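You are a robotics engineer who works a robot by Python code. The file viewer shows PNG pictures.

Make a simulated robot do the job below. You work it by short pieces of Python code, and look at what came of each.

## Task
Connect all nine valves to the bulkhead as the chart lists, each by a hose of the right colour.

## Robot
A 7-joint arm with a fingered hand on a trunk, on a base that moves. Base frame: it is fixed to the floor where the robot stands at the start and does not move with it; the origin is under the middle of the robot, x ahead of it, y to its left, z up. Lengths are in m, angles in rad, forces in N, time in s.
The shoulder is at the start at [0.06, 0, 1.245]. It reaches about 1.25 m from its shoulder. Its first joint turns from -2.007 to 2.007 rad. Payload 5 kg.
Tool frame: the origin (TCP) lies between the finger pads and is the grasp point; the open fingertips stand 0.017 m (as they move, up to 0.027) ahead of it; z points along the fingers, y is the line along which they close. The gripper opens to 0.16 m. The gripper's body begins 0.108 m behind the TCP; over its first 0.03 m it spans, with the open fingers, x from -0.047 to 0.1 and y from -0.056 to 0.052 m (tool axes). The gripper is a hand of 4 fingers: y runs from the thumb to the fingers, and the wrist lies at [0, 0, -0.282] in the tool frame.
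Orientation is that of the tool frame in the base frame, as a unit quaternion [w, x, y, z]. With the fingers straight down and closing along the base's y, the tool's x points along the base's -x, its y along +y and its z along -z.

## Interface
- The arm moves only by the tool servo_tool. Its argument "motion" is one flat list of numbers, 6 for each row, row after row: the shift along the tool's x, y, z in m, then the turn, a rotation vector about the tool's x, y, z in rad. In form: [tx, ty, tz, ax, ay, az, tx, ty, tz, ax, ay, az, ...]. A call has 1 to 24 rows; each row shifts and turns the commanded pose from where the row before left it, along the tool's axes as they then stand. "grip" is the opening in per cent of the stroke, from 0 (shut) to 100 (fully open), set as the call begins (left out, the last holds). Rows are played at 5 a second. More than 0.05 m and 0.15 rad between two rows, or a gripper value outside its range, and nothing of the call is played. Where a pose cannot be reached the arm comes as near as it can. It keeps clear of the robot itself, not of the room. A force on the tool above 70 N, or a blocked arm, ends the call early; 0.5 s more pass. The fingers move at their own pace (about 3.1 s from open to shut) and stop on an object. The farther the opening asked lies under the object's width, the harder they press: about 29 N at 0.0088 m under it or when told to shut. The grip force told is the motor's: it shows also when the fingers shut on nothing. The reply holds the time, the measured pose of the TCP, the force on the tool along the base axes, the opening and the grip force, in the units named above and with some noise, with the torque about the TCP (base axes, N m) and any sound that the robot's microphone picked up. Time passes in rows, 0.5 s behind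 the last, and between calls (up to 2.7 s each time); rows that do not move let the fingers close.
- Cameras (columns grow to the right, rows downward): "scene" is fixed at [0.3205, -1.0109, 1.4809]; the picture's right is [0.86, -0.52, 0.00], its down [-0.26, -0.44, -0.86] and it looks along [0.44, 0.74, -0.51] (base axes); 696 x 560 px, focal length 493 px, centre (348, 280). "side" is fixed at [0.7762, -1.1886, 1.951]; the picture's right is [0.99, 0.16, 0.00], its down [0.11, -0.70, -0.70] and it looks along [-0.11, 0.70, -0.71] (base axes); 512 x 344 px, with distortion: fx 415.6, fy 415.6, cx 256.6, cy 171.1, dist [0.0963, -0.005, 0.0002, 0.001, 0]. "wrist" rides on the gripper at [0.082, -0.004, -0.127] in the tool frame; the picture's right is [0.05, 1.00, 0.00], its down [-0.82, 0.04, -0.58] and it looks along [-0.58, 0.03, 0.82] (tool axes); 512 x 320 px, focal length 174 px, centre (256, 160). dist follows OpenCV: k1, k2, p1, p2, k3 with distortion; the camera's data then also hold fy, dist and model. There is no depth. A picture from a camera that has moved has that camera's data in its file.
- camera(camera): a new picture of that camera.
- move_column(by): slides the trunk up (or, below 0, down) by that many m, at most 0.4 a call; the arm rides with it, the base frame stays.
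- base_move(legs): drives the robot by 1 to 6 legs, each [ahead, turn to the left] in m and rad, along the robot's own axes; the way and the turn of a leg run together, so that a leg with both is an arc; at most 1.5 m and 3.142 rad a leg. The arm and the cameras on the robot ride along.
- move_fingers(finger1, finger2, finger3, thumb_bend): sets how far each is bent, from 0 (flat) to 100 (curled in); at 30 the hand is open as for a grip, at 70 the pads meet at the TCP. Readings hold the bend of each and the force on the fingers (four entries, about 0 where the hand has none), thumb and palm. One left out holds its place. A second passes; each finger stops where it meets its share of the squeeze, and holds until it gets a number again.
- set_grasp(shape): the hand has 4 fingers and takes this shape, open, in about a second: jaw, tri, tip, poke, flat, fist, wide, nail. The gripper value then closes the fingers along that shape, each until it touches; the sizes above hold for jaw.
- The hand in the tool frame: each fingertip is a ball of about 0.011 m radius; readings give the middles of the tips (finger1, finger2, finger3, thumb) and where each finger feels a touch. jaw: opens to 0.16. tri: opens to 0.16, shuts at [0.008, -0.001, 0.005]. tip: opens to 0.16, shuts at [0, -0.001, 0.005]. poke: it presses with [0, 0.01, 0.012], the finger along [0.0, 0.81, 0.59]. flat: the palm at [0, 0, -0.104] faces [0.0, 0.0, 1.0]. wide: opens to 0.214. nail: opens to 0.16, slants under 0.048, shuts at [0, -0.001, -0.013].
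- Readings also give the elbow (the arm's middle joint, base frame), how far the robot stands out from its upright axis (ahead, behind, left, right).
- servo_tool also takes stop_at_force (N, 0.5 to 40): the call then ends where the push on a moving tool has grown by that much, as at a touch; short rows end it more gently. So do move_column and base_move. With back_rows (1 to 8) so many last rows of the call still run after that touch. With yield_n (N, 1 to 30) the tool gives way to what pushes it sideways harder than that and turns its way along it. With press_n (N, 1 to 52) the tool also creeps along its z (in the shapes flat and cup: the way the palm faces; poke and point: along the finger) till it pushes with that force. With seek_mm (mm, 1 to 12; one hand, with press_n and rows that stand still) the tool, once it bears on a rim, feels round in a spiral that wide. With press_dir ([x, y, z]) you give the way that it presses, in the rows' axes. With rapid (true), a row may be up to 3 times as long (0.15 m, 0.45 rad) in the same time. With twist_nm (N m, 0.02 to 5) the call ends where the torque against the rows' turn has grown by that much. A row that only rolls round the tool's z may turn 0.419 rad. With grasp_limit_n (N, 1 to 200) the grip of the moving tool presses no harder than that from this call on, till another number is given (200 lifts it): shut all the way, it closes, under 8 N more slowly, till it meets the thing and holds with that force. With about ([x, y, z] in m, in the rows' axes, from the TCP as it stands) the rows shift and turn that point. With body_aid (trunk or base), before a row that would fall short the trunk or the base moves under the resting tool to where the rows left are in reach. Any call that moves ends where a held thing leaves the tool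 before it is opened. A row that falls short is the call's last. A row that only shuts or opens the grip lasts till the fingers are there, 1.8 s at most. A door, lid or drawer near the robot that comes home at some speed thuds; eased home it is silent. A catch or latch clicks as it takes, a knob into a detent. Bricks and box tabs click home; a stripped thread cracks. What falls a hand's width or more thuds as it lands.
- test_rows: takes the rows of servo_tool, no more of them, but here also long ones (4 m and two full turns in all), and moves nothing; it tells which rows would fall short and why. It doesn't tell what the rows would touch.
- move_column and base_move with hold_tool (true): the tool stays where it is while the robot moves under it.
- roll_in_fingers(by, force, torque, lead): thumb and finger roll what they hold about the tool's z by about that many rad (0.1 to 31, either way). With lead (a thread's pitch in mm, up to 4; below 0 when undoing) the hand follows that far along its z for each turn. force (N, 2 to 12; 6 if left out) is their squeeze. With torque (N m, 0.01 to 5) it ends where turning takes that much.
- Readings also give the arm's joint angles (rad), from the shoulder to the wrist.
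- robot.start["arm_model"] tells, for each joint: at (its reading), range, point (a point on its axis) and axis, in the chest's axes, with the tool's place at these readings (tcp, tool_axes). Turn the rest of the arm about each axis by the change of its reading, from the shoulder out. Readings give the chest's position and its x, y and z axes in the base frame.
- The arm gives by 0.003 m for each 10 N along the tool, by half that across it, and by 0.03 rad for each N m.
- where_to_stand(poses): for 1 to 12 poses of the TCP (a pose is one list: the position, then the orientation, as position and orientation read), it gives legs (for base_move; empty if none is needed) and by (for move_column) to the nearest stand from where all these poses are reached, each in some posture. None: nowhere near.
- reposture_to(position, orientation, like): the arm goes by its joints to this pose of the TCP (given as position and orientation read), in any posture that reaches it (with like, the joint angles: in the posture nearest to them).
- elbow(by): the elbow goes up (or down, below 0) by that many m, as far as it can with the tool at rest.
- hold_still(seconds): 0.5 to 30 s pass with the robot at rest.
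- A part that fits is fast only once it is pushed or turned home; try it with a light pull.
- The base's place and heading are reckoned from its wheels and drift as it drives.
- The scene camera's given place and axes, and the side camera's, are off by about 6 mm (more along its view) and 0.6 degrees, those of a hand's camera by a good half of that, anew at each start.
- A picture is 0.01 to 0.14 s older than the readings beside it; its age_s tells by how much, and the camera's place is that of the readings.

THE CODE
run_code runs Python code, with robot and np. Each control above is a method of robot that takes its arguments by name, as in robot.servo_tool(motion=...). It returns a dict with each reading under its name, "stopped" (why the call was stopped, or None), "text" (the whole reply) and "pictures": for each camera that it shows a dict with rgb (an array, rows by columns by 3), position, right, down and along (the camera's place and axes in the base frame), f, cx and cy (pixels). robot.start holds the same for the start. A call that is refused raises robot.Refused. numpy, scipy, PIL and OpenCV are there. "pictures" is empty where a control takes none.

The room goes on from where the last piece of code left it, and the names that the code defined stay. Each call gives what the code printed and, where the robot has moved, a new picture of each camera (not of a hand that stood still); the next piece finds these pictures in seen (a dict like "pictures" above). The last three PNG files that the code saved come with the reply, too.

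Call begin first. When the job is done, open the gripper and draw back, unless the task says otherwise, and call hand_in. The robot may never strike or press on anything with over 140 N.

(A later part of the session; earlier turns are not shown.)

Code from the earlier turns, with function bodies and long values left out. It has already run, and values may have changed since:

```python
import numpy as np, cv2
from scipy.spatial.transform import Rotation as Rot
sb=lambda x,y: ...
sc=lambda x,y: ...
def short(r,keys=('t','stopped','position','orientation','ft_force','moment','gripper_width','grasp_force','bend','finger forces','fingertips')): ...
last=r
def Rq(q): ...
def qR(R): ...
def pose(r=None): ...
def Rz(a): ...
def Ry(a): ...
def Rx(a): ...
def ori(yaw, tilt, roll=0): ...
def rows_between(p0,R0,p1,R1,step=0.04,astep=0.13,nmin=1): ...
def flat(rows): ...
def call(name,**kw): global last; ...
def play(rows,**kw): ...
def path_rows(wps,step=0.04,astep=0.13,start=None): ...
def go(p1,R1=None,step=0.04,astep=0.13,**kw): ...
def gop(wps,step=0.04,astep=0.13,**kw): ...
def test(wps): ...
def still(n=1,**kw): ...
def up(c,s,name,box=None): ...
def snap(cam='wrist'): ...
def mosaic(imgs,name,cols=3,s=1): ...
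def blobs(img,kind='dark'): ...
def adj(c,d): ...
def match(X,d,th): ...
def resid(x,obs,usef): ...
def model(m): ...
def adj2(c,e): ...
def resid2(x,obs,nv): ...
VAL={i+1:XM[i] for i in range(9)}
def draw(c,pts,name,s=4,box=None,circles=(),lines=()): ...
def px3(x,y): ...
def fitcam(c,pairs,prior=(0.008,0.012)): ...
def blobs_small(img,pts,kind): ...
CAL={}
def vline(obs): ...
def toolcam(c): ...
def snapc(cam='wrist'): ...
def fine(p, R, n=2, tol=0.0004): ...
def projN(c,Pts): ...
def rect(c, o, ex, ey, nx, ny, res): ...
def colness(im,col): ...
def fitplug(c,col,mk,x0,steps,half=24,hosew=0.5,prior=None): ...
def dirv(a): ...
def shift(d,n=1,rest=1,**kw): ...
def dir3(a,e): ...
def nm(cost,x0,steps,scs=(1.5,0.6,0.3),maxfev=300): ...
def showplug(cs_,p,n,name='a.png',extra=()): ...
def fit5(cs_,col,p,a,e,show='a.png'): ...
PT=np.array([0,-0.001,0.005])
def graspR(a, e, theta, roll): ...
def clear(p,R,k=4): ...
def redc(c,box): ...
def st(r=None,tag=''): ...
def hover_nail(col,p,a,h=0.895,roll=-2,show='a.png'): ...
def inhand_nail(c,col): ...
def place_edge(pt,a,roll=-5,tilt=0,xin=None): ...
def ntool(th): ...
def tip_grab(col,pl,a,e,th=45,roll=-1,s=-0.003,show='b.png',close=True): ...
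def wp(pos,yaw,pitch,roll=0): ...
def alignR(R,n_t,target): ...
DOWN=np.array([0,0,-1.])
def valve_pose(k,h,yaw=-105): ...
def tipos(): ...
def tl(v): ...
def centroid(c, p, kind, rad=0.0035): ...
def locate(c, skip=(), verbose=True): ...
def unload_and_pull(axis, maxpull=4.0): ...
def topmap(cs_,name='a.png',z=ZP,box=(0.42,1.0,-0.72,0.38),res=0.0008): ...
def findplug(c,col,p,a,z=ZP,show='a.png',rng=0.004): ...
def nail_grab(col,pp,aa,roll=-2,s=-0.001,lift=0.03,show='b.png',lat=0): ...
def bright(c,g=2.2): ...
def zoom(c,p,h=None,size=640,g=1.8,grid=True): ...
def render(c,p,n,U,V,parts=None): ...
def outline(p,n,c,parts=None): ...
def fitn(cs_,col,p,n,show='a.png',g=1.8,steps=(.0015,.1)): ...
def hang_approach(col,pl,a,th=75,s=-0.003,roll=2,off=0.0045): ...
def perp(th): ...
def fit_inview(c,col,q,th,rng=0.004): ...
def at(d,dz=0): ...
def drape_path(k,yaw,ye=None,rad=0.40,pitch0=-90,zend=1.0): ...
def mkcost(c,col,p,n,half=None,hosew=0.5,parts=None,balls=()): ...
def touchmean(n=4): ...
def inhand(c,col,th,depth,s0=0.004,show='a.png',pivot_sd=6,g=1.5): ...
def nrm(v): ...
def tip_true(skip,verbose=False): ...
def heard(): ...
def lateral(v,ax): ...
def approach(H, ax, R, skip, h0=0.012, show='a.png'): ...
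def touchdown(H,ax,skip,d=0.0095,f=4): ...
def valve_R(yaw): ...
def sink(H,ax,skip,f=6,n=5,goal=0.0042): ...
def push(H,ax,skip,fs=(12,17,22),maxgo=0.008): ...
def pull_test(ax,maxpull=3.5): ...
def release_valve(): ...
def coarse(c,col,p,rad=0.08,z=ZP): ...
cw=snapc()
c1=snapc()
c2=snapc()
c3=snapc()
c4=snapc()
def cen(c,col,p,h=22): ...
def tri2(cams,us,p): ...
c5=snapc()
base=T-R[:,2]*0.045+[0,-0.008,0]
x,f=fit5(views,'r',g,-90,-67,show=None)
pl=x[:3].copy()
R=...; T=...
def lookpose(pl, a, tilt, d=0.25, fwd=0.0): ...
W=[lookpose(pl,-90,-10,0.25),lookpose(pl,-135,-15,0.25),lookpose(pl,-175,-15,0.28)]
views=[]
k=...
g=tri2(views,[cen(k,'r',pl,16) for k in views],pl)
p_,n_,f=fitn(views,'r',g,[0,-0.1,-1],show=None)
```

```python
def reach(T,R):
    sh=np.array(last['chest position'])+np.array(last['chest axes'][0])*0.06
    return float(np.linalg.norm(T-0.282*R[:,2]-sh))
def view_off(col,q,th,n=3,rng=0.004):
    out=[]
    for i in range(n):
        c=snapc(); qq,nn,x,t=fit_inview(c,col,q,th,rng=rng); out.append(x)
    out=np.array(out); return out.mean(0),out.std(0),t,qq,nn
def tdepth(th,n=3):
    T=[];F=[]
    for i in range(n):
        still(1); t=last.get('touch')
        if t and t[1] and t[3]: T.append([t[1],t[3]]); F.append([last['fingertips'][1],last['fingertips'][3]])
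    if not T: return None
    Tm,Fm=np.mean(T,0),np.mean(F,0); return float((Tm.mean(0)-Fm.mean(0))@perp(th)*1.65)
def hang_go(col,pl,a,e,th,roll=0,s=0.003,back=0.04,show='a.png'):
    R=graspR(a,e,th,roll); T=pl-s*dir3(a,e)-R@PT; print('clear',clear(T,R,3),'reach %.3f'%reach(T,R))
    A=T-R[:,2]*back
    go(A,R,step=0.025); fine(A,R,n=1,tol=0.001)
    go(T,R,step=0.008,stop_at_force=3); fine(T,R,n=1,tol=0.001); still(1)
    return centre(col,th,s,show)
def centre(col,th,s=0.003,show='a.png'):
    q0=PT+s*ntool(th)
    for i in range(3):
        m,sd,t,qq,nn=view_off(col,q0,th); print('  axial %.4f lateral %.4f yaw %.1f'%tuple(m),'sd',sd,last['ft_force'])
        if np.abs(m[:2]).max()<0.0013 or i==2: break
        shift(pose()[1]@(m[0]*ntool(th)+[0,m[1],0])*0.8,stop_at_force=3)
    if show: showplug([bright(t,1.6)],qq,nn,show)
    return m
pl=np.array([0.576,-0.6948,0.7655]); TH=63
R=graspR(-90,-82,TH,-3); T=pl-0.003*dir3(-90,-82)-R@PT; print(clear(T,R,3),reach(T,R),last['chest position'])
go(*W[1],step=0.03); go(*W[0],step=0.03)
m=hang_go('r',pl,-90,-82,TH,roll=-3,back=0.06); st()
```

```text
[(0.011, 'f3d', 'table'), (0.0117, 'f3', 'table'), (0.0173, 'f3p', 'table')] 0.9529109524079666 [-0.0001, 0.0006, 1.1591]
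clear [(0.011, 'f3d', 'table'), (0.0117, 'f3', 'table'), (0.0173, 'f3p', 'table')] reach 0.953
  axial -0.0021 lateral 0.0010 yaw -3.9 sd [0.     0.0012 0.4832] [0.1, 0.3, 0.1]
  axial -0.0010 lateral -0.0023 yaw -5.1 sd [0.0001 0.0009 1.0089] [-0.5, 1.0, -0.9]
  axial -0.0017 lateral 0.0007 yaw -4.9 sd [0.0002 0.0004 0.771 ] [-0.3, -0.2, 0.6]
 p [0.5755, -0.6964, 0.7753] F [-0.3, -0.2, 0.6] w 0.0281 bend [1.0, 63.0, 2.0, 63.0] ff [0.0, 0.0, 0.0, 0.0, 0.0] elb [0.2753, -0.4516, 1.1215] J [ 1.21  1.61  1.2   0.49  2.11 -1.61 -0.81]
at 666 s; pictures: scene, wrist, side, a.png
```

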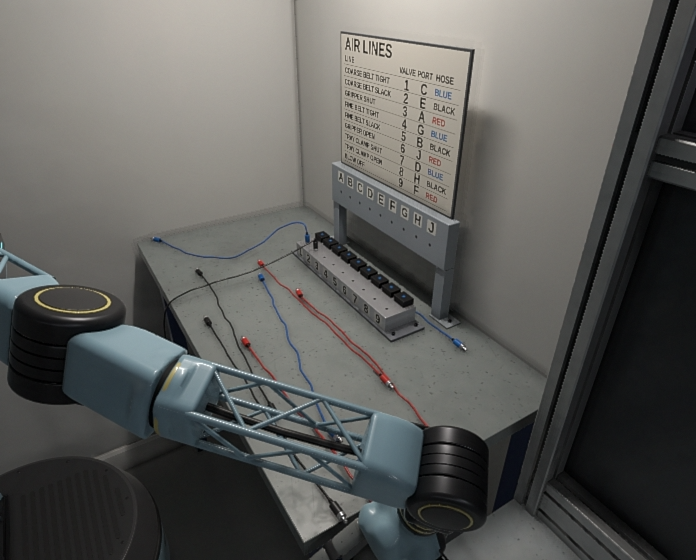

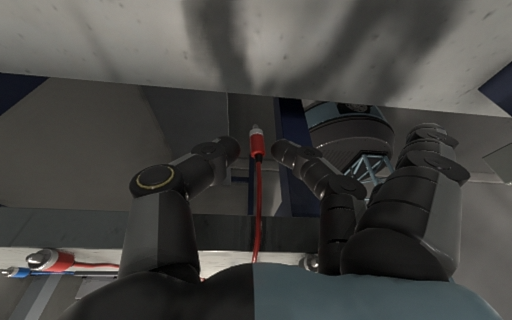

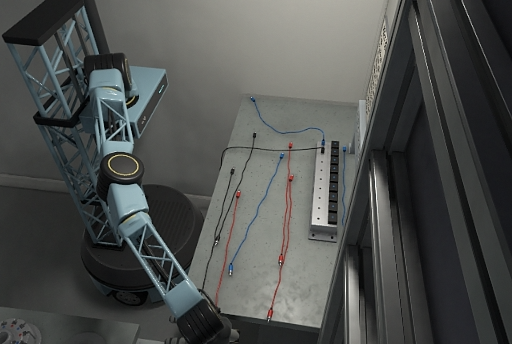

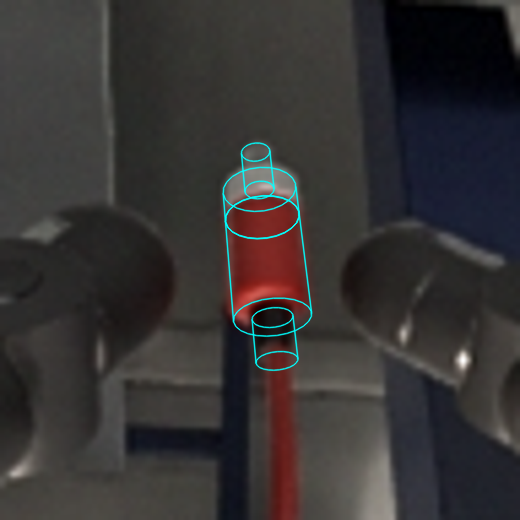

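```python
still(6,grip=0,grasp_limit_n=3); st(tag='light'); print(last.get('touch'),last['fingertips'])
d=tdepth(TH); print('depth',d)
c=snapc()
if d is not None: Q,N=inhand(c,'r',TH,d,s0=0.002)
else: draw(c,[],'a.png',5,(200,90,320,200))
```

```text
light p [0.5758, -0.6943, 0.7742] F [0.39, 0.09, -0.03] w 0.0074 bend [14.0, 68.0, 14.0, 67.0] ff [0.1, 3.3, 0.0, 0.1, 3.3] elb [0.2718, -0.452, 1.1194] J [ 1.21  1.61  1.2   0.5   2.11 -1.61 -0.81] 
[None, [0.0, 0.0051, 0.0058], None, [0.0001, -0.0081, 0.0062]] [[0.0309, 0.1108, -0.0042], [-0.0003, 0.014, 0.0067], [-0.0305, 0.1109, -0.0045], [-0.0003, -0.019, 0.0041]]
depth -1.2365929582311191e-05
in hand s 0.0036 y -0.0026 yaw -5.8 theta 62.1 -222.7
at 672 s; pictures: scene, wrist, side, a.png
```

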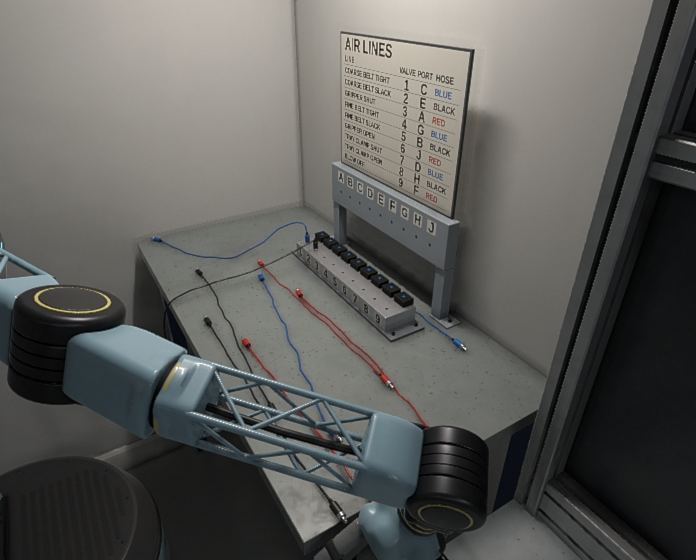

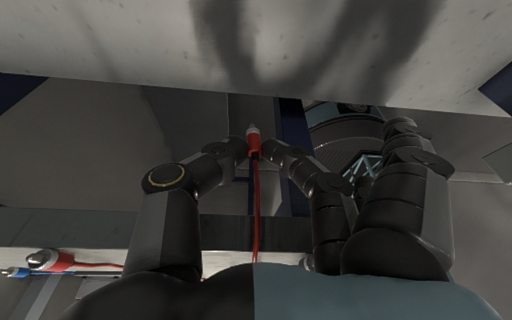

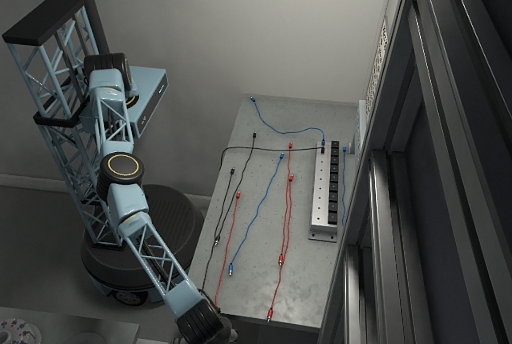

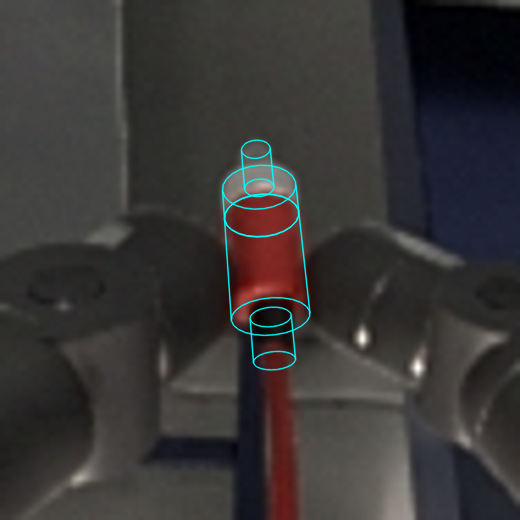

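```python
def firm():
    still(3,grasp_limit_n=12); still(4,grasp_limit_n=200); call('move_fingers',finger1=0,finger3=0); still(2); st(tag='firm')
call('move_fingers',finger1=0,finger3=0); st()
shift([0,-0.004,0.02],n=2,rest=0); shift([-0.005,-0.006,0.10],n=5,rest=1); st()
still(3,grip=0,grasp_limit_n=12); firm()
d=tdepth(TH); print('depth',d)
c=snapc(); Q,N=inhand(c,'r',TH,d,s0=0.003)
```

```text
p [0.5758, -0.6944, 0.7742] F [-0.23, 0.02, -0.01] w 0.1247 bend [8.0, 68.0, 8.0, 67.0] ff [0.0, 3.3, 0.0, 0.0, 3.3] elb [0.2752, -0.4508, 1.122] J [ 1.21  1.61  1.2   0.5   2.11 -1.61 -0.81] 
 p [0.5702, -0.7045, 0.8957] F [-0.1, 0.1, -0.2] w 0.1256 bend [7.0, 68.0, 7.0, 67.0] ff [0.0, 3.3, 0.1, 0.0, 3.3] elb [0.2639, -0.4561, 1.1878] J [ 1.23  1.48  1.24  0.52  2.13 -1.73 -0.78] 
firm p [0.5702, -0.7047, 0.8958] F [0.3, 0.03, -0.45] w 0.1324 bend [0.0, 69.0, 0.0, 67.0] ff [0.0, 27.6, 0.0, 0.0, 27.7] elb [0.2639, -0.4561, 1.1878] J [ 1.23  1.48  1.24  0.52  2.13 -1.73 -0.78] 
depth 0.0007776693774593612
in hand s 0.0053 y -0.0016 yaw -4.7 theta 62.4 -152.5
at 681 s; pictures: scene, wrist, side, a.png
```

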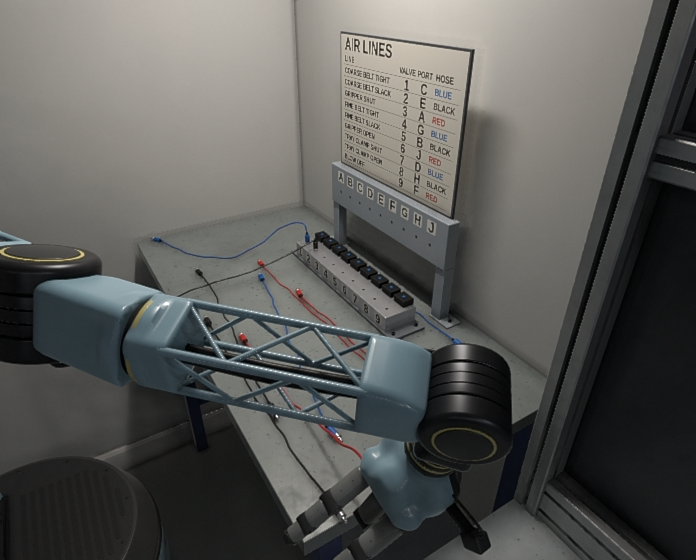

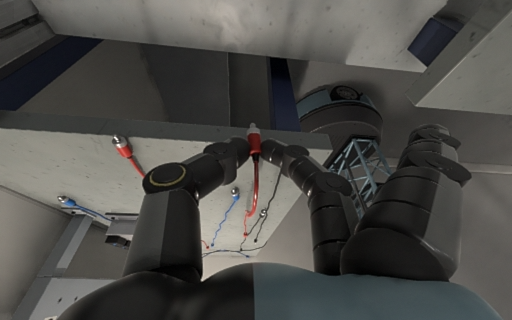

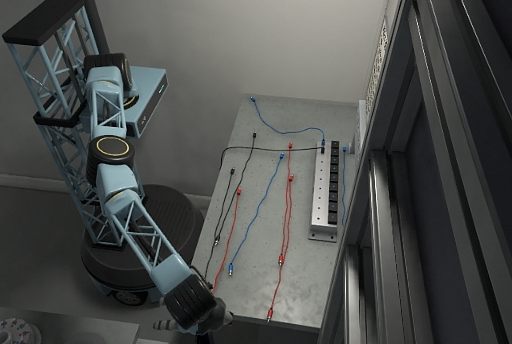

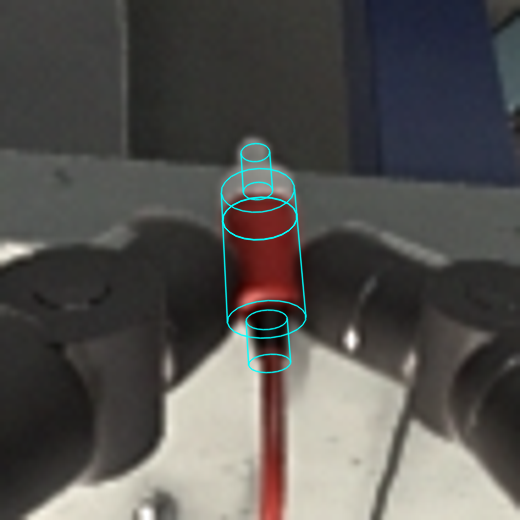

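```python
TH=63
call('move_column',by=0.10); st()
W=[wp((0.57,-0.64,1.08),-90,-70),wp((0.57,-0.50,1.24),-90,-62),wp((0.57,-0.36,1.36),-90,-62),wp((0.55,-0.28,1.43),-90,-62)]
print(test(W+[wp((0.425,-0.10,1.42),-90,-62)]))
gop(W,step=0.025); still(2); st()
```

```text
p [0.5711, -0.7071, 0.9941] F [0.1, 0.0, 0.1] w 0.1324 bend [0.0, 69.0, 0.0, 67.0] ff [0.0, 27.5, 0.0, 0.1, 27.7] elb [0.2649, -0.4564, 1.2898] J [ 1.23  1.48  1.23  0.52  2.14 -1.72 -0.79] 
every row is in reach
fingertips at the last pose, as now bent (base frame): [[0.295, -0.127, 1.446], [0.409, -0.097, 1.424], [0.295, -0.067, 1.445], [0.438, -0.097, 1.426]]
 p [0.5464, -0.2772, 1.4399] F [0.35, -0.48, -0.45] w 0.1324 bend [0.0, 69.0, 0.0, 67.0] ff [0.0, 26.8, 0.0, 0.0, 26.9] elb [0.0837, -0.2892, 1.664] J [ 1.63  0.62  1.72  1.62  2.51 -1.61  0.09]
at 690 s; pictures: scene, wrist, side
```

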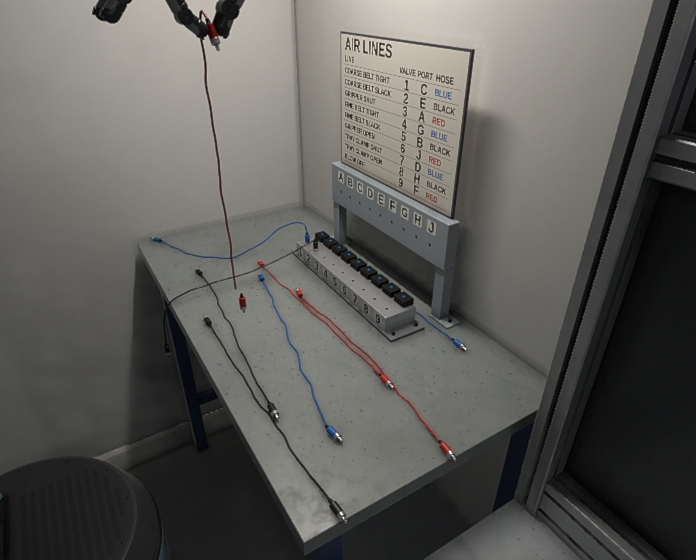

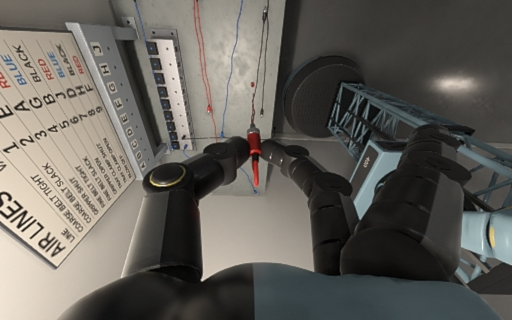

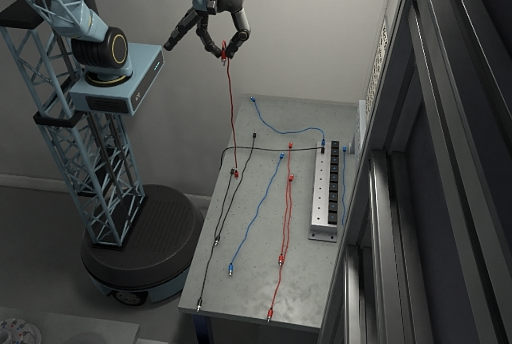

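```python
c=snapc(); cs=snapc('scene'); cd=snapc('side'); p0,R0=pose()
d=tdepth(TH); Q,N=inhand(c,'r',TH,d,s0=0.004,show=None)
p_,n_,f=fitn([cs],'r',p0+R0@Q,R0@N,show=None); nt=R0.T@n_; print('scene',R0.T@(p_-p0),Q,np.degrees(np.arctan2(nt[2],nt[0])),nt)
showplug([cs,cd,c],p0+R0@Q,R0@N,'a.png')
yaw=-90
W=[wp((0.425,-0.075,1.42),yaw,-62)]+drape_path(3,yaw,ye=-0.075,rad=0.395,pitch0=-62)
Tv,Rv=valve_pose(3,0.05,yaw=yaw)
print(test(W+[(Tv,Rv)])); 
for y in (-80,-90,-105): print(y,clear(*valve_pose(3,-0.008,yaw=y),5))
```

```text
in hand s 0.0030 y -0.0025 yaw -5.9 theta 57.9 -160.0
scene [ 0.0015 -0.0036  0.0091] [ 0.0014 -0.0025  0.0069] 53.78851609174505 [0.5908 0.004  0.8068]
every row is in reach
fingertips at the last pose, as now bent (base frame): [[0.712, -0.089, 0.991], [0.825, -0.052, 0.977], [0.715, -0.038, 1.023], [0.854, -0.053, 0.976]]
-80 [(-0.0074, 'th', 'coil'), (-0.0017, 'thm', 'coil'), (0.0056, 'th', 'block'), (0.0059, 'wr', 'chart'), (0.0069, 'thd', 'coil')]
-90 [(-0.0077, 'th', 'coil'), (-0.0017, 'thm', 'coil'), (0.0056, 'th', 'block'), (0.0069, 'thd', 'coil'), (0.0119, 'f2', 'block')]
-105 [(-0.0069, 'th', 'coil'), (-0.0017, 'thm', 'coil'), (0.0056, 'th', 'block'), (0.0069, 'thd', 'coil'), (0.0117, 'f2', 'block')]
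at 699 s; pictures: scene, wrist, side, a.png
```

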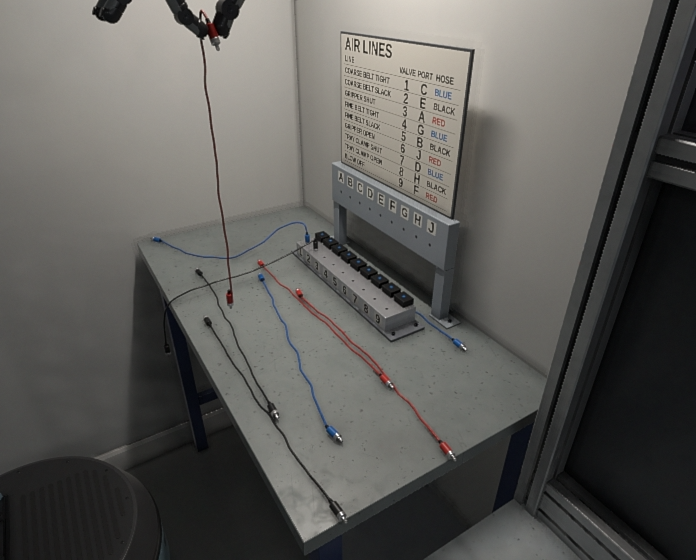

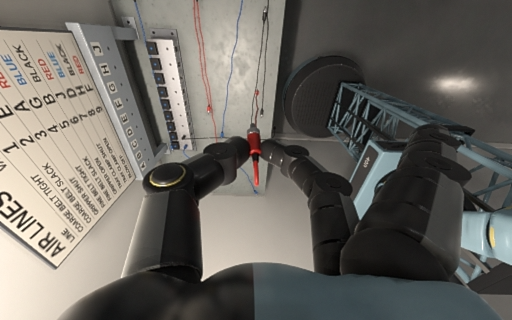

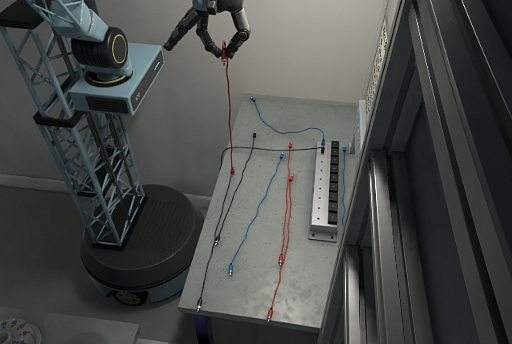

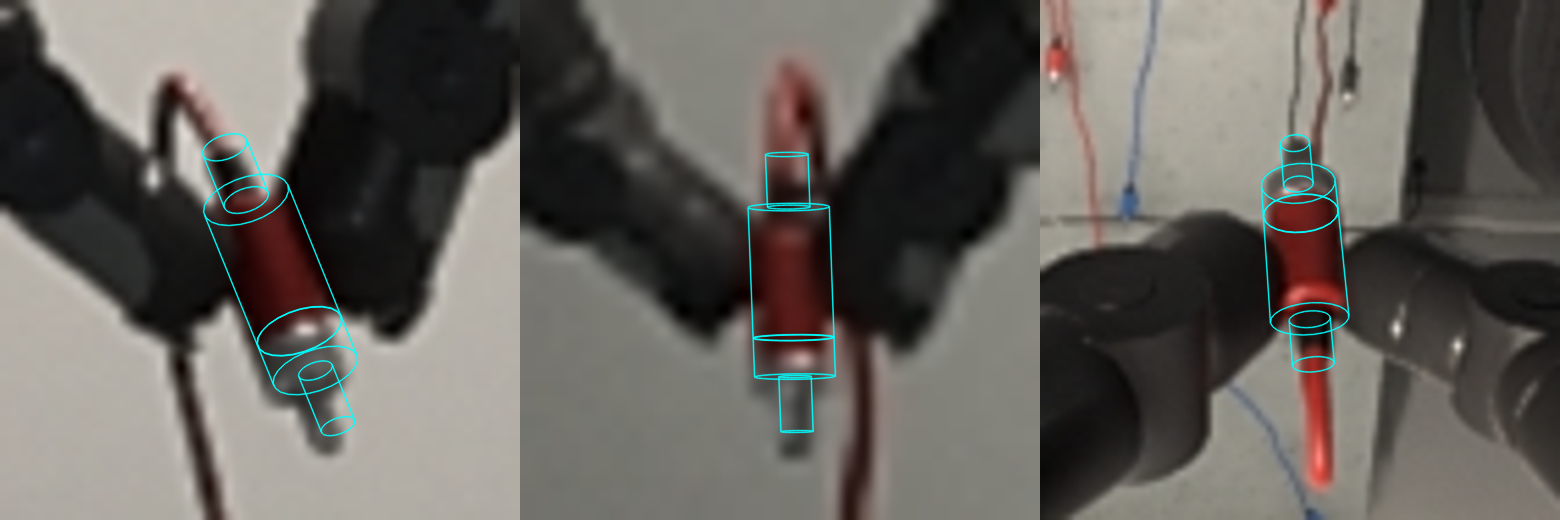

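```python
def setN(th,yaw):
    n=ntool(th)+np.array([0,np.tan(np.radians(yaw)),0]); return n/np.linalg.norm(n)
TH=60; N=setN(60,-3.5); Q=Q+0.001*N
yaw=-90
go(*wp((0.425,-0.075,1.42),yaw,-62),step=0.015); still(5)
gop(drape_path(3,yaw,ye=-0.075,rad=0.395,pitch0=-62),step=0.02); 
Tv,Rv=valve_pose(3,0.04,yaw=yaw); go(Tv,Rv,step=0.015); still(2); st()
d=tdepth(TH); c=snapc(); q2,n2=inhand(c,'r',TH,d,s0=0.004,show='a.png'); print(Q,q2)
```

```text
p [0.8341, -0.0532, 0.9717] F [0.13, 0.13, 0.0] w 0.1323 bend [0.0, 69.0, 0.0, 67.0] ff [0.0, 26.4, 0.0, 0.0, 26.7] elb [0.4221, -0.348, 1.2896] J [ 0.85  1.48  1.36  1.31  2.23 -1.25  0.33] 
in hand s 0.0044 y -0.0051 yaw -6.6 theta 62.1 -141.2
[ 0.0019 -0.0025  0.0078] [ 0.0026 -0.0051  0.0077]
at 719 s; pictures: scene, wrist, side, a.png
```

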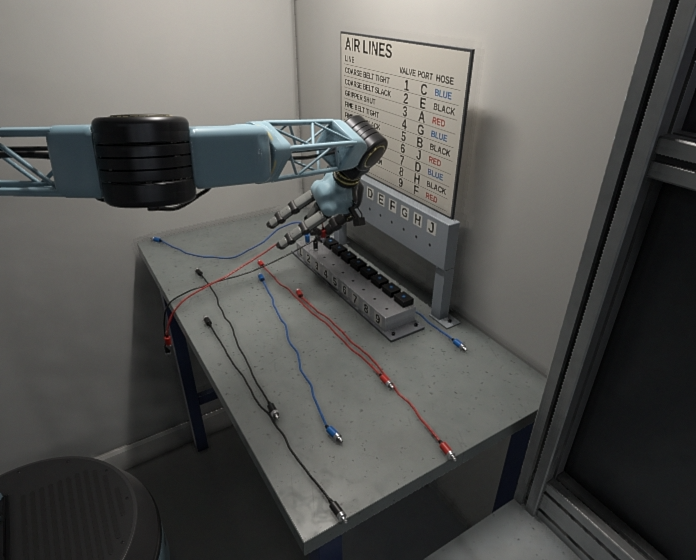

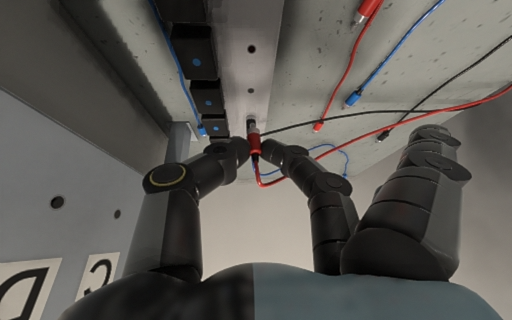

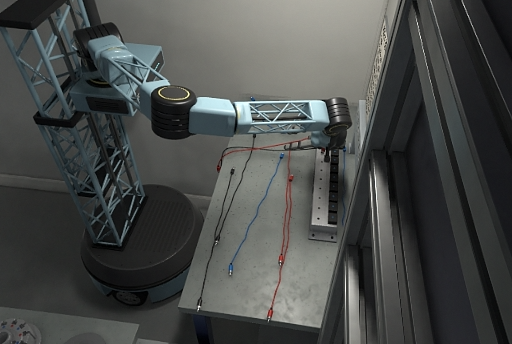

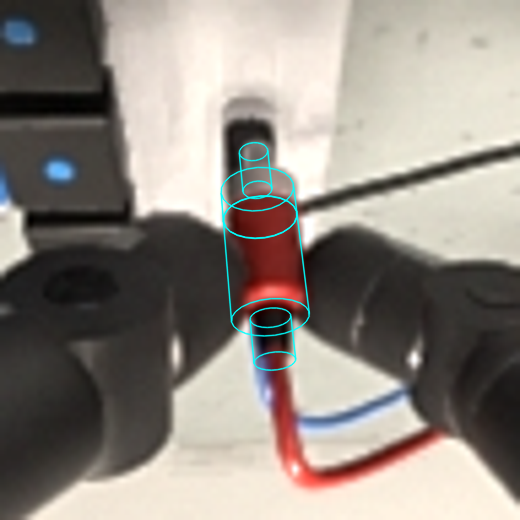

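```python
print(last['fingertips'])
qs=[]
for i in range(3):
    still(1); c=snapc(); q2,n2=inhand(c,'r',TH,d,s0=0.004,show=None); qs.append(q2)
Q=np.mean(qs,0); N=setN(61,-4); print(Q)
Rv=valve_R(yaw); skip=(0,1,2); H=VAL[3]
approach(H,DOWN,Rv,skip)
r=touchdown(H,DOWN,skip); cc=r[2]
u=projN(cc,H).astype(int); draw(bright(cc,1.2),[H],'b.png',8,(u[0]-45,max(u[1]-30,0),u[0]+45,max(u[1]-30,0)+75))
```

```text
[[0.0298, 0.1257, -0.0158], [0.0002, 0.0117, 0.0052], [-0.0301, 0.1257, -0.016], [0.0005, -0.0164, 0.0038]]
in hand s 0.0048 y -0.0051 yaw -6.2 theta 65.1 -136.5
in hand s 0.0045 y -0.0051 yaw -7.3 theta 61.8 -139.1
in hand s 0.0043 y -0.0050 yaw -7.2 theta 59.4 -141.7
[ 0.0027 -0.0051  0.0079]
locate err [ 0.0005  0.0008  0.0009  0.0026 -0.0002  0.0011] [(3, 0.3), (11, 0.1), (12, 0.1), (20, 0.1), (21, 0.0), (22, 0.2)]
  gap 0.0124 lateral [ 0.0021 -0.0001  0.    ]
  gap 0.0067 lateral [-0.0006 -0.0007  0.    ]
  gap 0.0006 lateral [-0.0003  0.0033  0.    ]
  gap 0.0037 lateral [ 0.0003 -0.0009  0.    ]
  gap 0.0014 lateral [-0.0012  0.0017  0.    ]
STOPPED stopped in row 7: the force on the tool changed by as much as was asked; the commanded pose now lies on the row's line, as far along as the tool got
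  depth 0.0026 lateral [0.001  0.0003 0.    ] F [1.78, -0.31, -0.76]
at 730 s; pictures: scene, wrist, side, a.png, b.png
```

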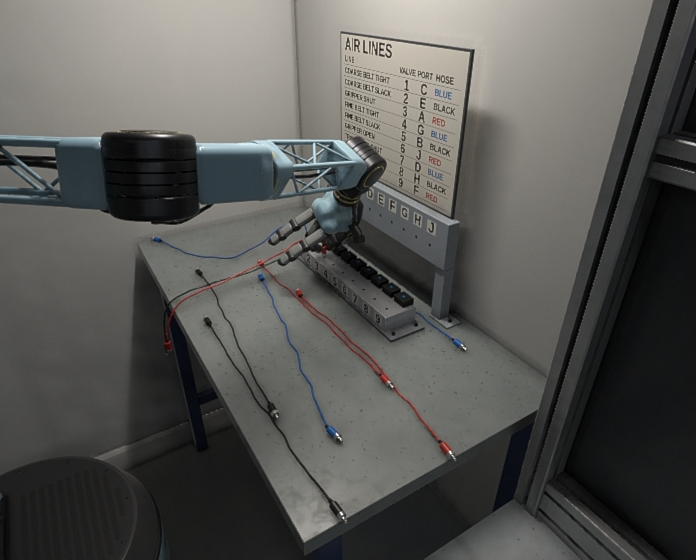

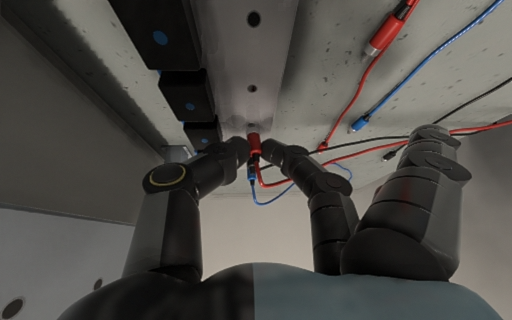

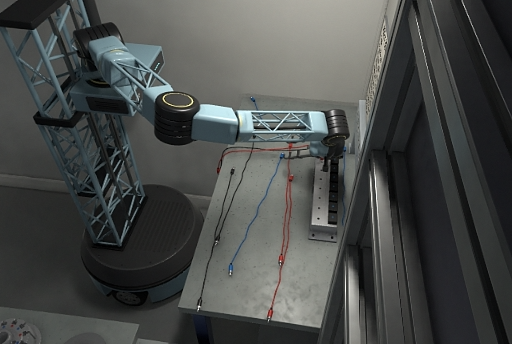

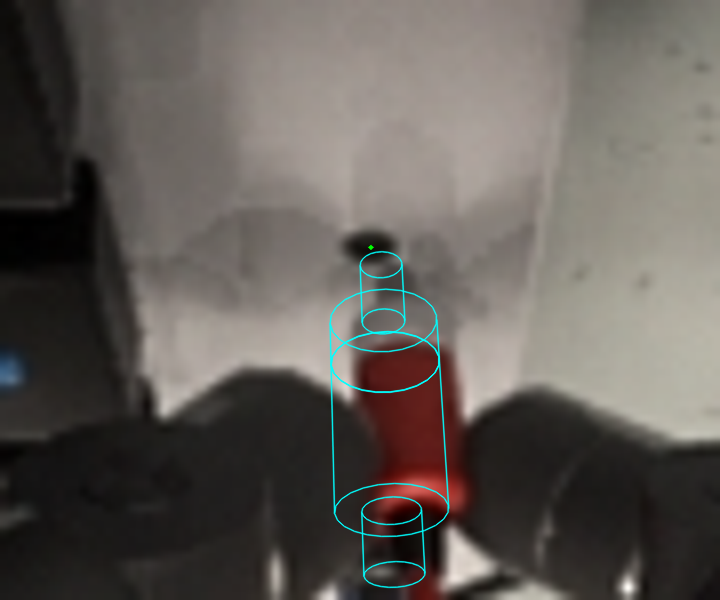

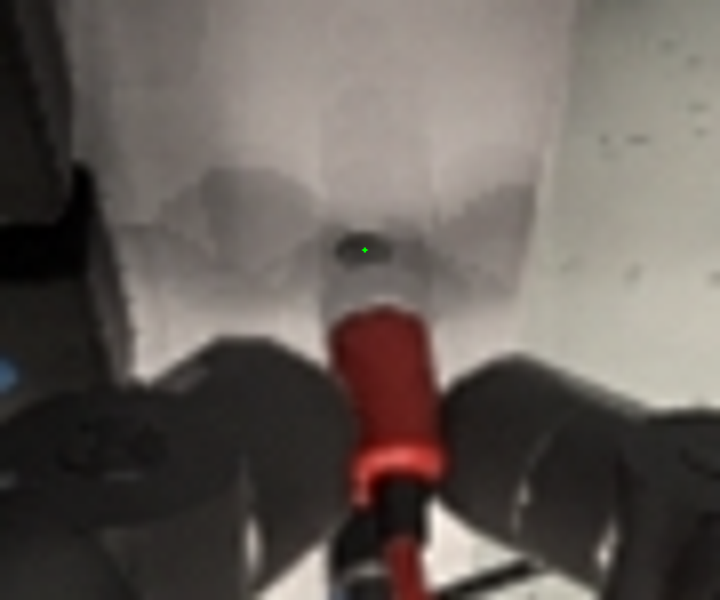

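```python
for k in [views[0],views[2],views[4],c,cc,snapc(),snapc()]:
    t=toolcam(k); print(t['position'],t['right'],projN(t,PT))
rr=robot.camera(camera='wrist'); print(rr.keys()); print(rr['text'])
```

```text
[ 0.0849 -0.0055 -0.1329] [ 0.0507  0.9987 -0.0061] [255.2857 148.4887]
[ 0.0839 -0.0035 -0.1322] [ 0.0487  0.9988 -0.0022] [254.0046 147.9172]
[ 0.0858 -0.0041 -0.132 ] [ 0.0497  0.9988 -0.005 ] [254.05   149.8477]
[ 0.0847 -0.0074 -0.1312] [ 0.0514  0.9987 -0.003 ] [257.7543 149.8371]
[ 0.0847 -0.0047 -0.133 ] [ 0.0479  0.9988 -0.0035] [255.1288 148.2903]
[ 0.0847 -0.0047 -0.133 ] [ 0.0479  0.9988 -0.0035] [255.1288 148.2903]
[ 0.0847 -0.0047 -0.133 ] [ 0.0479  0.9988 -0.0035] [255.1288 148.2903]
dict_keys(['stopped', 'text', 'taken', 'pictures'])
taken
at 730 s; pictures: none, as the robot has not moved
```

```python
allv=[c1,c2,c3,c4,c5,cw]+views
P_=np.array([toolcam(k)['position'] for k in allv]); M_=[np.stack([toolcam(k)[a] for a in ('right','down','along')],1) for k in allv]
print(P_.mean(0),P_.std(0))
CP=np.median(P_,0); CM=Rot.from_matrix(np.array(M_)).mean().as_matrix(); print(CP,CM)
def snapc(cam='wrist'):
    c=adj(snap(cam),CAL[cam])
    if cam=='wrist':
        M=np.stack([c['right'],c['down'],c['along']],1); c['Rt']=M@CM.T; c['tcp']=c['position']-c['Rt']@CP
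    return c
d=tdepth(TH); print('depth',d,last['mean force'])
qs=[]
for i in range(2):
    c=snapc(); q2,n2=inhand(c,'r',TH,d,s0=0.004,show='a.png'); qs.append(q2)
Q=np.mean(qs,0); print(Q)
for i in range(3):
    tp,cc=tip_true(skip); print((tp-H)@DOWN,lateral(tp-H,DOWN),cc['tcp']-pose()[0])
cs=snapc('scene'); cd=snapc('side')
mosaic([zoom(cs,H+[0,0,0.02],h=25,size=500,grid=False),zoom(cd,H+[0,0,0.02],h=16,size=500,grid=False)],'b.png',cols=2)
```

```text
[ 0.0846 -0.0048 -0.1321] [0.0009 0.0008 0.0007]
[ 0.0846 -0.005  -0.1322] [[ 0.0504 -0.8142 -0.5785]
 [ 0.9987  0.0385  0.0329]
 [-0.0045 -0.5794  0.815 ]]
depth 0.0002890145209389188 [1.89, -0.78, 0.86]
in hand s 0.0034 y -0.0025 yaw -9.2 theta 58.2 -138.5
in hand s 0.0034 y -0.0023 yaw -8.7 theta 59.1 -140.6
[ 0.0015 -0.0024  0.0072]
0.0005654492953868218 [-0.0015  0.0005  0.    ] [-0.0009  0.0021  0.0004]
0.0005707273598263285 [-0.0015  0.0005  0.    ] [-0.0009  0.0021  0.0004]
0.000581908908172335 [-0.0015  0.0005  0.    ] [-0.0009  0.0021  0.0004]
at 731 s; pictures: scene, wrist, side, a.png, b.png
```

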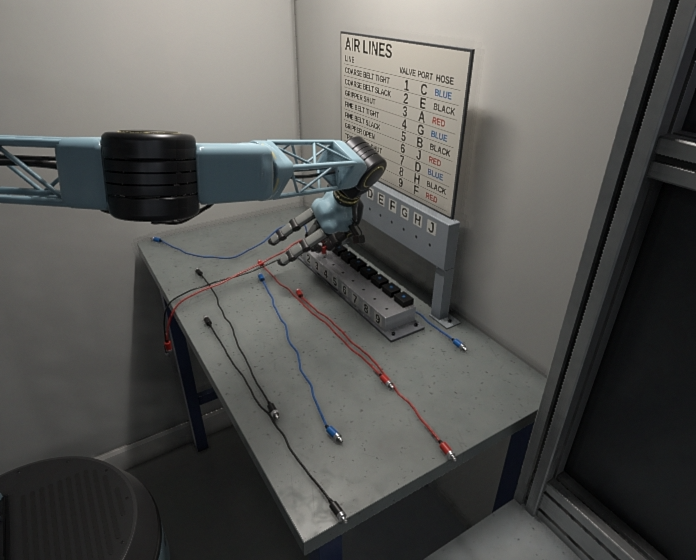

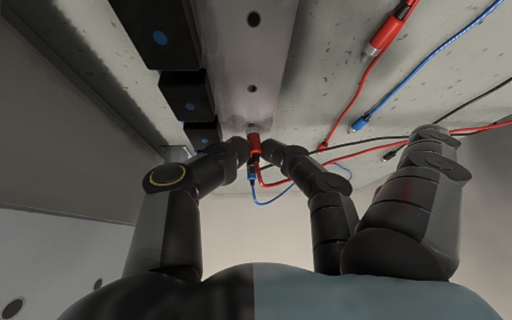

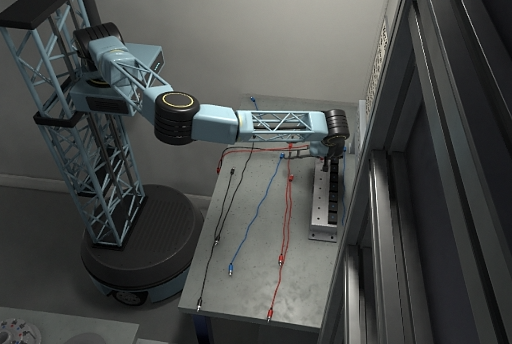

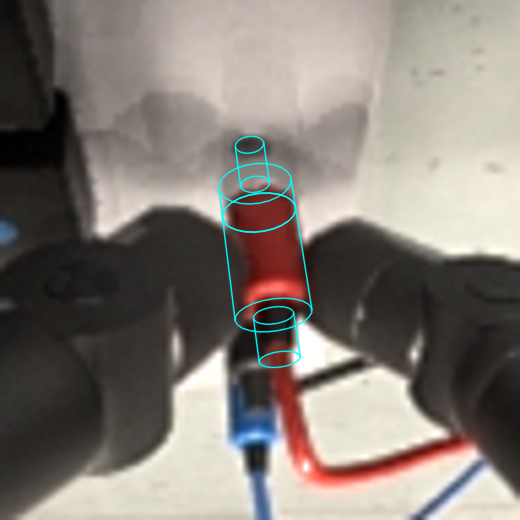

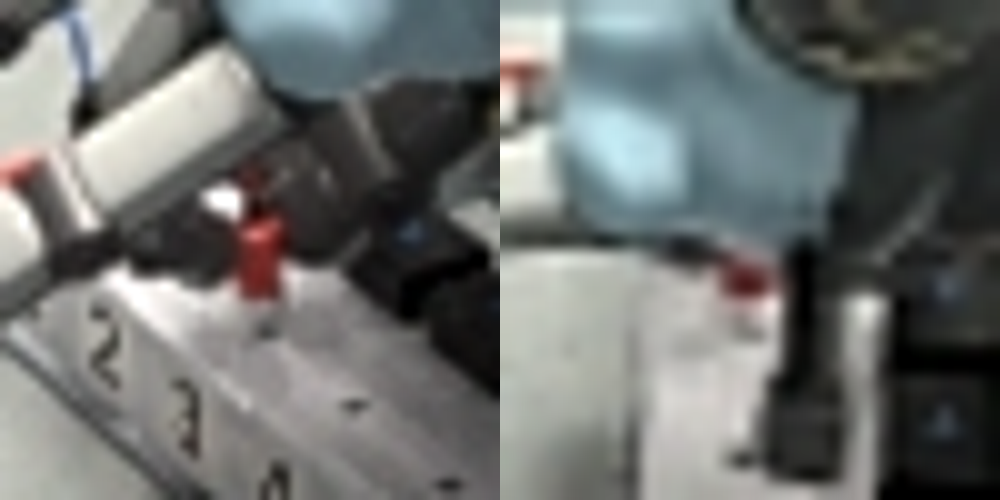

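```python
N=setN(60,-4)
shift([0.0015,-0.0004,0],rest=1); still(2); print(last['mean force'])
d_,le,cc=sink(H,DOWN,skip,f=6,n=3,goal=0.0035)
u=projN(cc,H).astype(int); draw(bright(cc,1.2),[H],'a.png',8,(u[0]-45,max(u[1]-30,0),u[0]+45,max(u[1]-30,0)+75))
if d_>0.0025:
    ok=push(H,DOWN,skip); print(ok)
    tp,cc=tip_true(skip); print((tp-H)@DOWN,lateral(tp-H,DOWN))
    u=projN(cc,H).astype(int); draw(bright(cc,1.2),[H],'b.png',8,(u[0]-45,max(u[1]-30,0),u[0]+45,max(u[1]-30,0)+75))
```

```text
[-0.12, -0.33, 0.96]
  depth 0.0017 lat [-0.0007 -0.0009  0.    ] F [-0.29 -0.64  4.93] ff 28.1 False
  depth 0.0022 lat [-0.0006 -0.0008  0.    ] F [-0.73  0.    6.05] ff 28.5 False
  depth 0.0024 lat [-0.0005 -0.0002  0.    ] F [-0.58 -0.65  5.03] ff 28.3 False
at 738 s; pictures: scene, wrist, side, a.png
```

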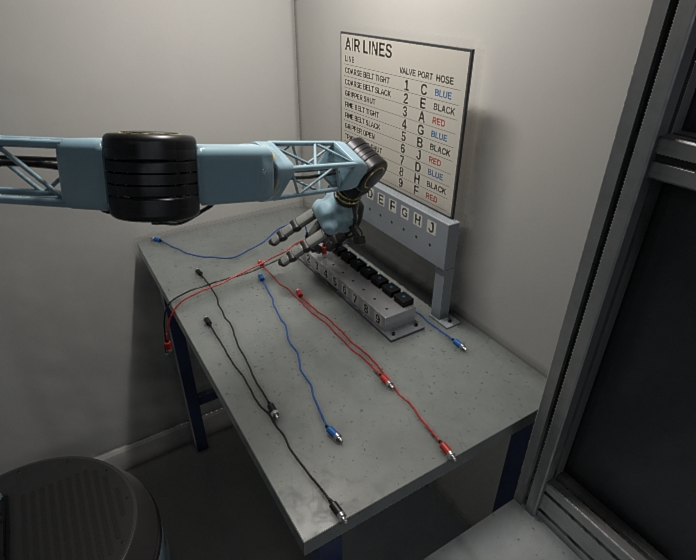

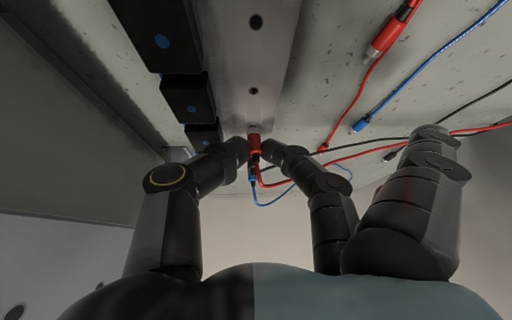

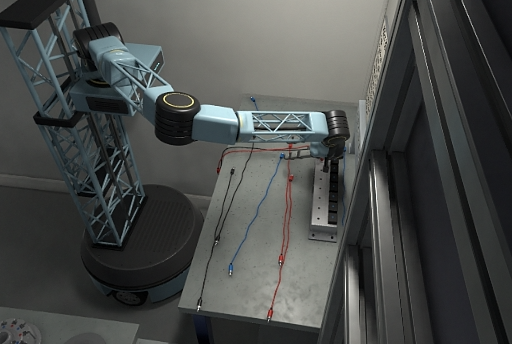

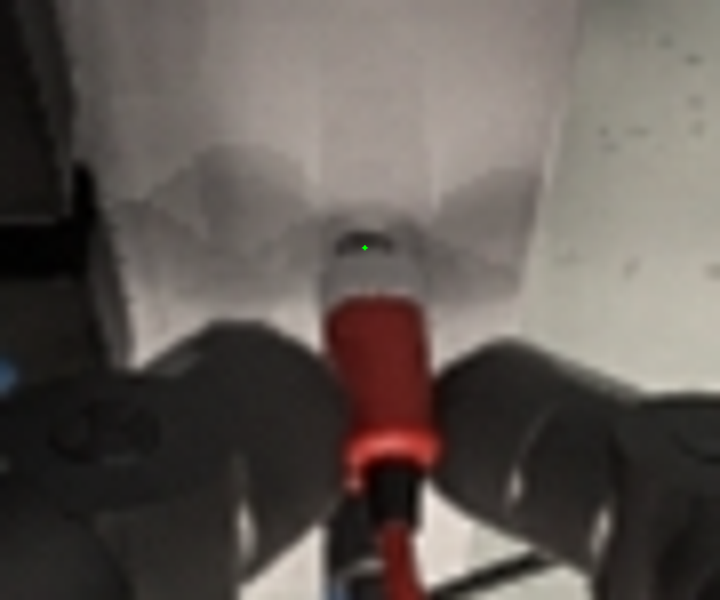

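```python
ok=push(H,DOWN,skip); print(ok)
tp,cc=tip_true(skip); print((tp-H)@DOWN,lateral(tp-H,DOWN))
u=projN(cc,H).astype(int); draw(bright(cc,1.2),[H],'b.png',8,(u[0]-45,max(u[1]-30,0),u[0]+45,max(u[1]-30,0)+75))
if ok: held=pull_test(DOWN)
```

```text
push 12 gone 0.0002 [-1.2, -0.1, 11.1] ff 29.3 29.7  
  push 17 gone 0.0057 [-0.1, 0.4, 15.2] ff 30.2 30.9 SNAP 
True
0.008036889589199903 [ 0.0001 -0.0001  0.    ]
  pull (push N, back m): [(6.7, 0.0005), (0.3, 0.0008), (-2.8, 0.001), (-5.0, 0.0012)] HELD
at 745 s; pictures: scene, wrist, side, b.png
```

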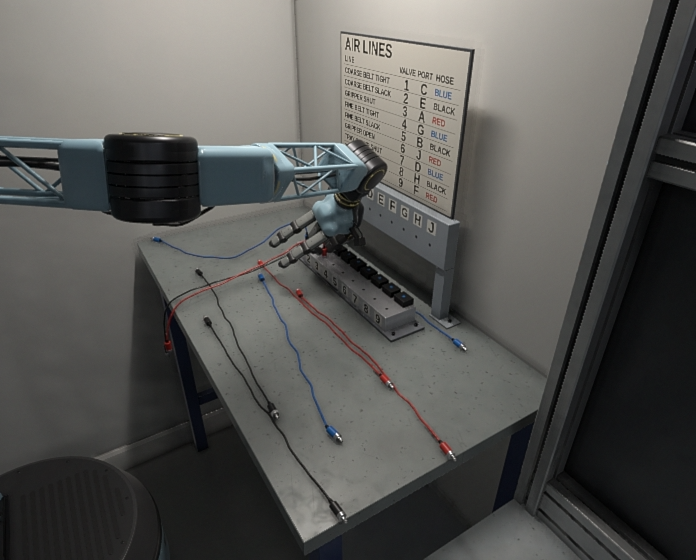

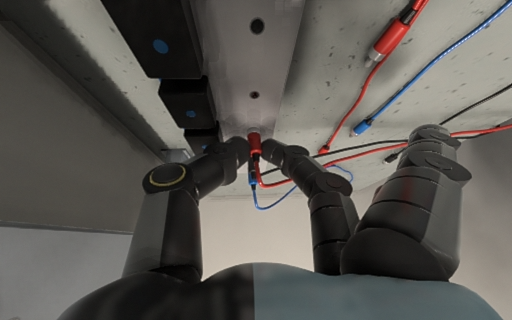

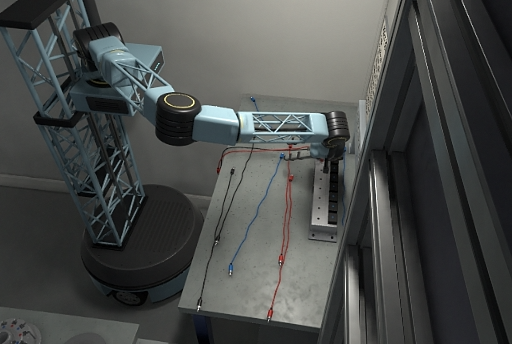

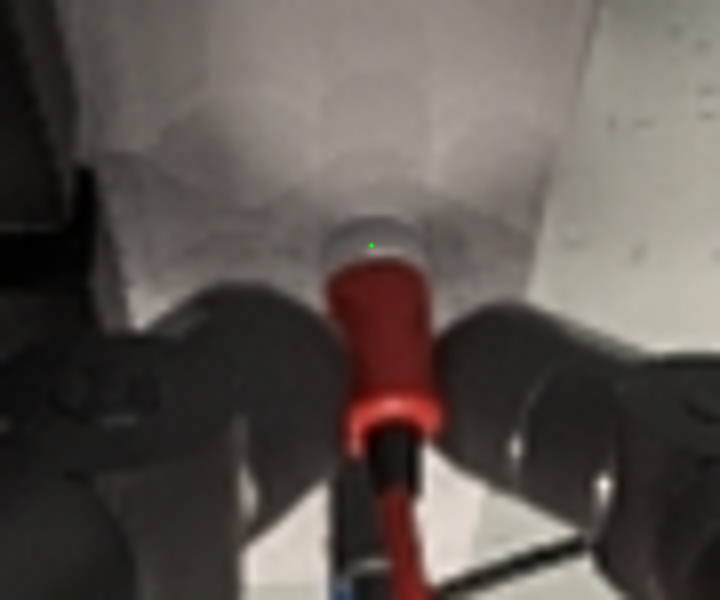

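```python
release_valve()
go((0.62,-0.45,1.12),ori(-90,20)); call('set_grasp',shape='nail'); still(6,grip=15); st()
cs=snapc('scene'); cd=snapc('side'); topmap([cs,cd],'a.png',res=0.0012)
```

```text
open [0.1, 0.1, 0.0, 0.0, 0.2, 0.0] [-0.4, -0.2, 0.08]
 p [0.7733, -0.1457, 1.0528] F [1.2, 1.3, -0.5] w 0.1366 bend [0.0, 63.0, 0.0, 66.0] ff [0.0, 0.0, 0.1, 0.0, 0.0] elb [0.346, -0.4022, 1.3455] J [ 1.04  1.38  1.42  1.42  2.3  -1.35  0.29] 
 p [0.6201, -0.4485, 1.1225] F [0.14, -0.16, -0.05] w 0.0239 bend [0.0, 69.0, 2.0, 54.0] ff [0.0, 0.0, 0.1, 0.1, 0.1] elb [0.1806, -0.4024, 1.5303] J [ 1.37  0.96  1.26  1.77  1.79 -1.3   0.31]
at 758 s; pictures: scene, wrist, side, a.png
```

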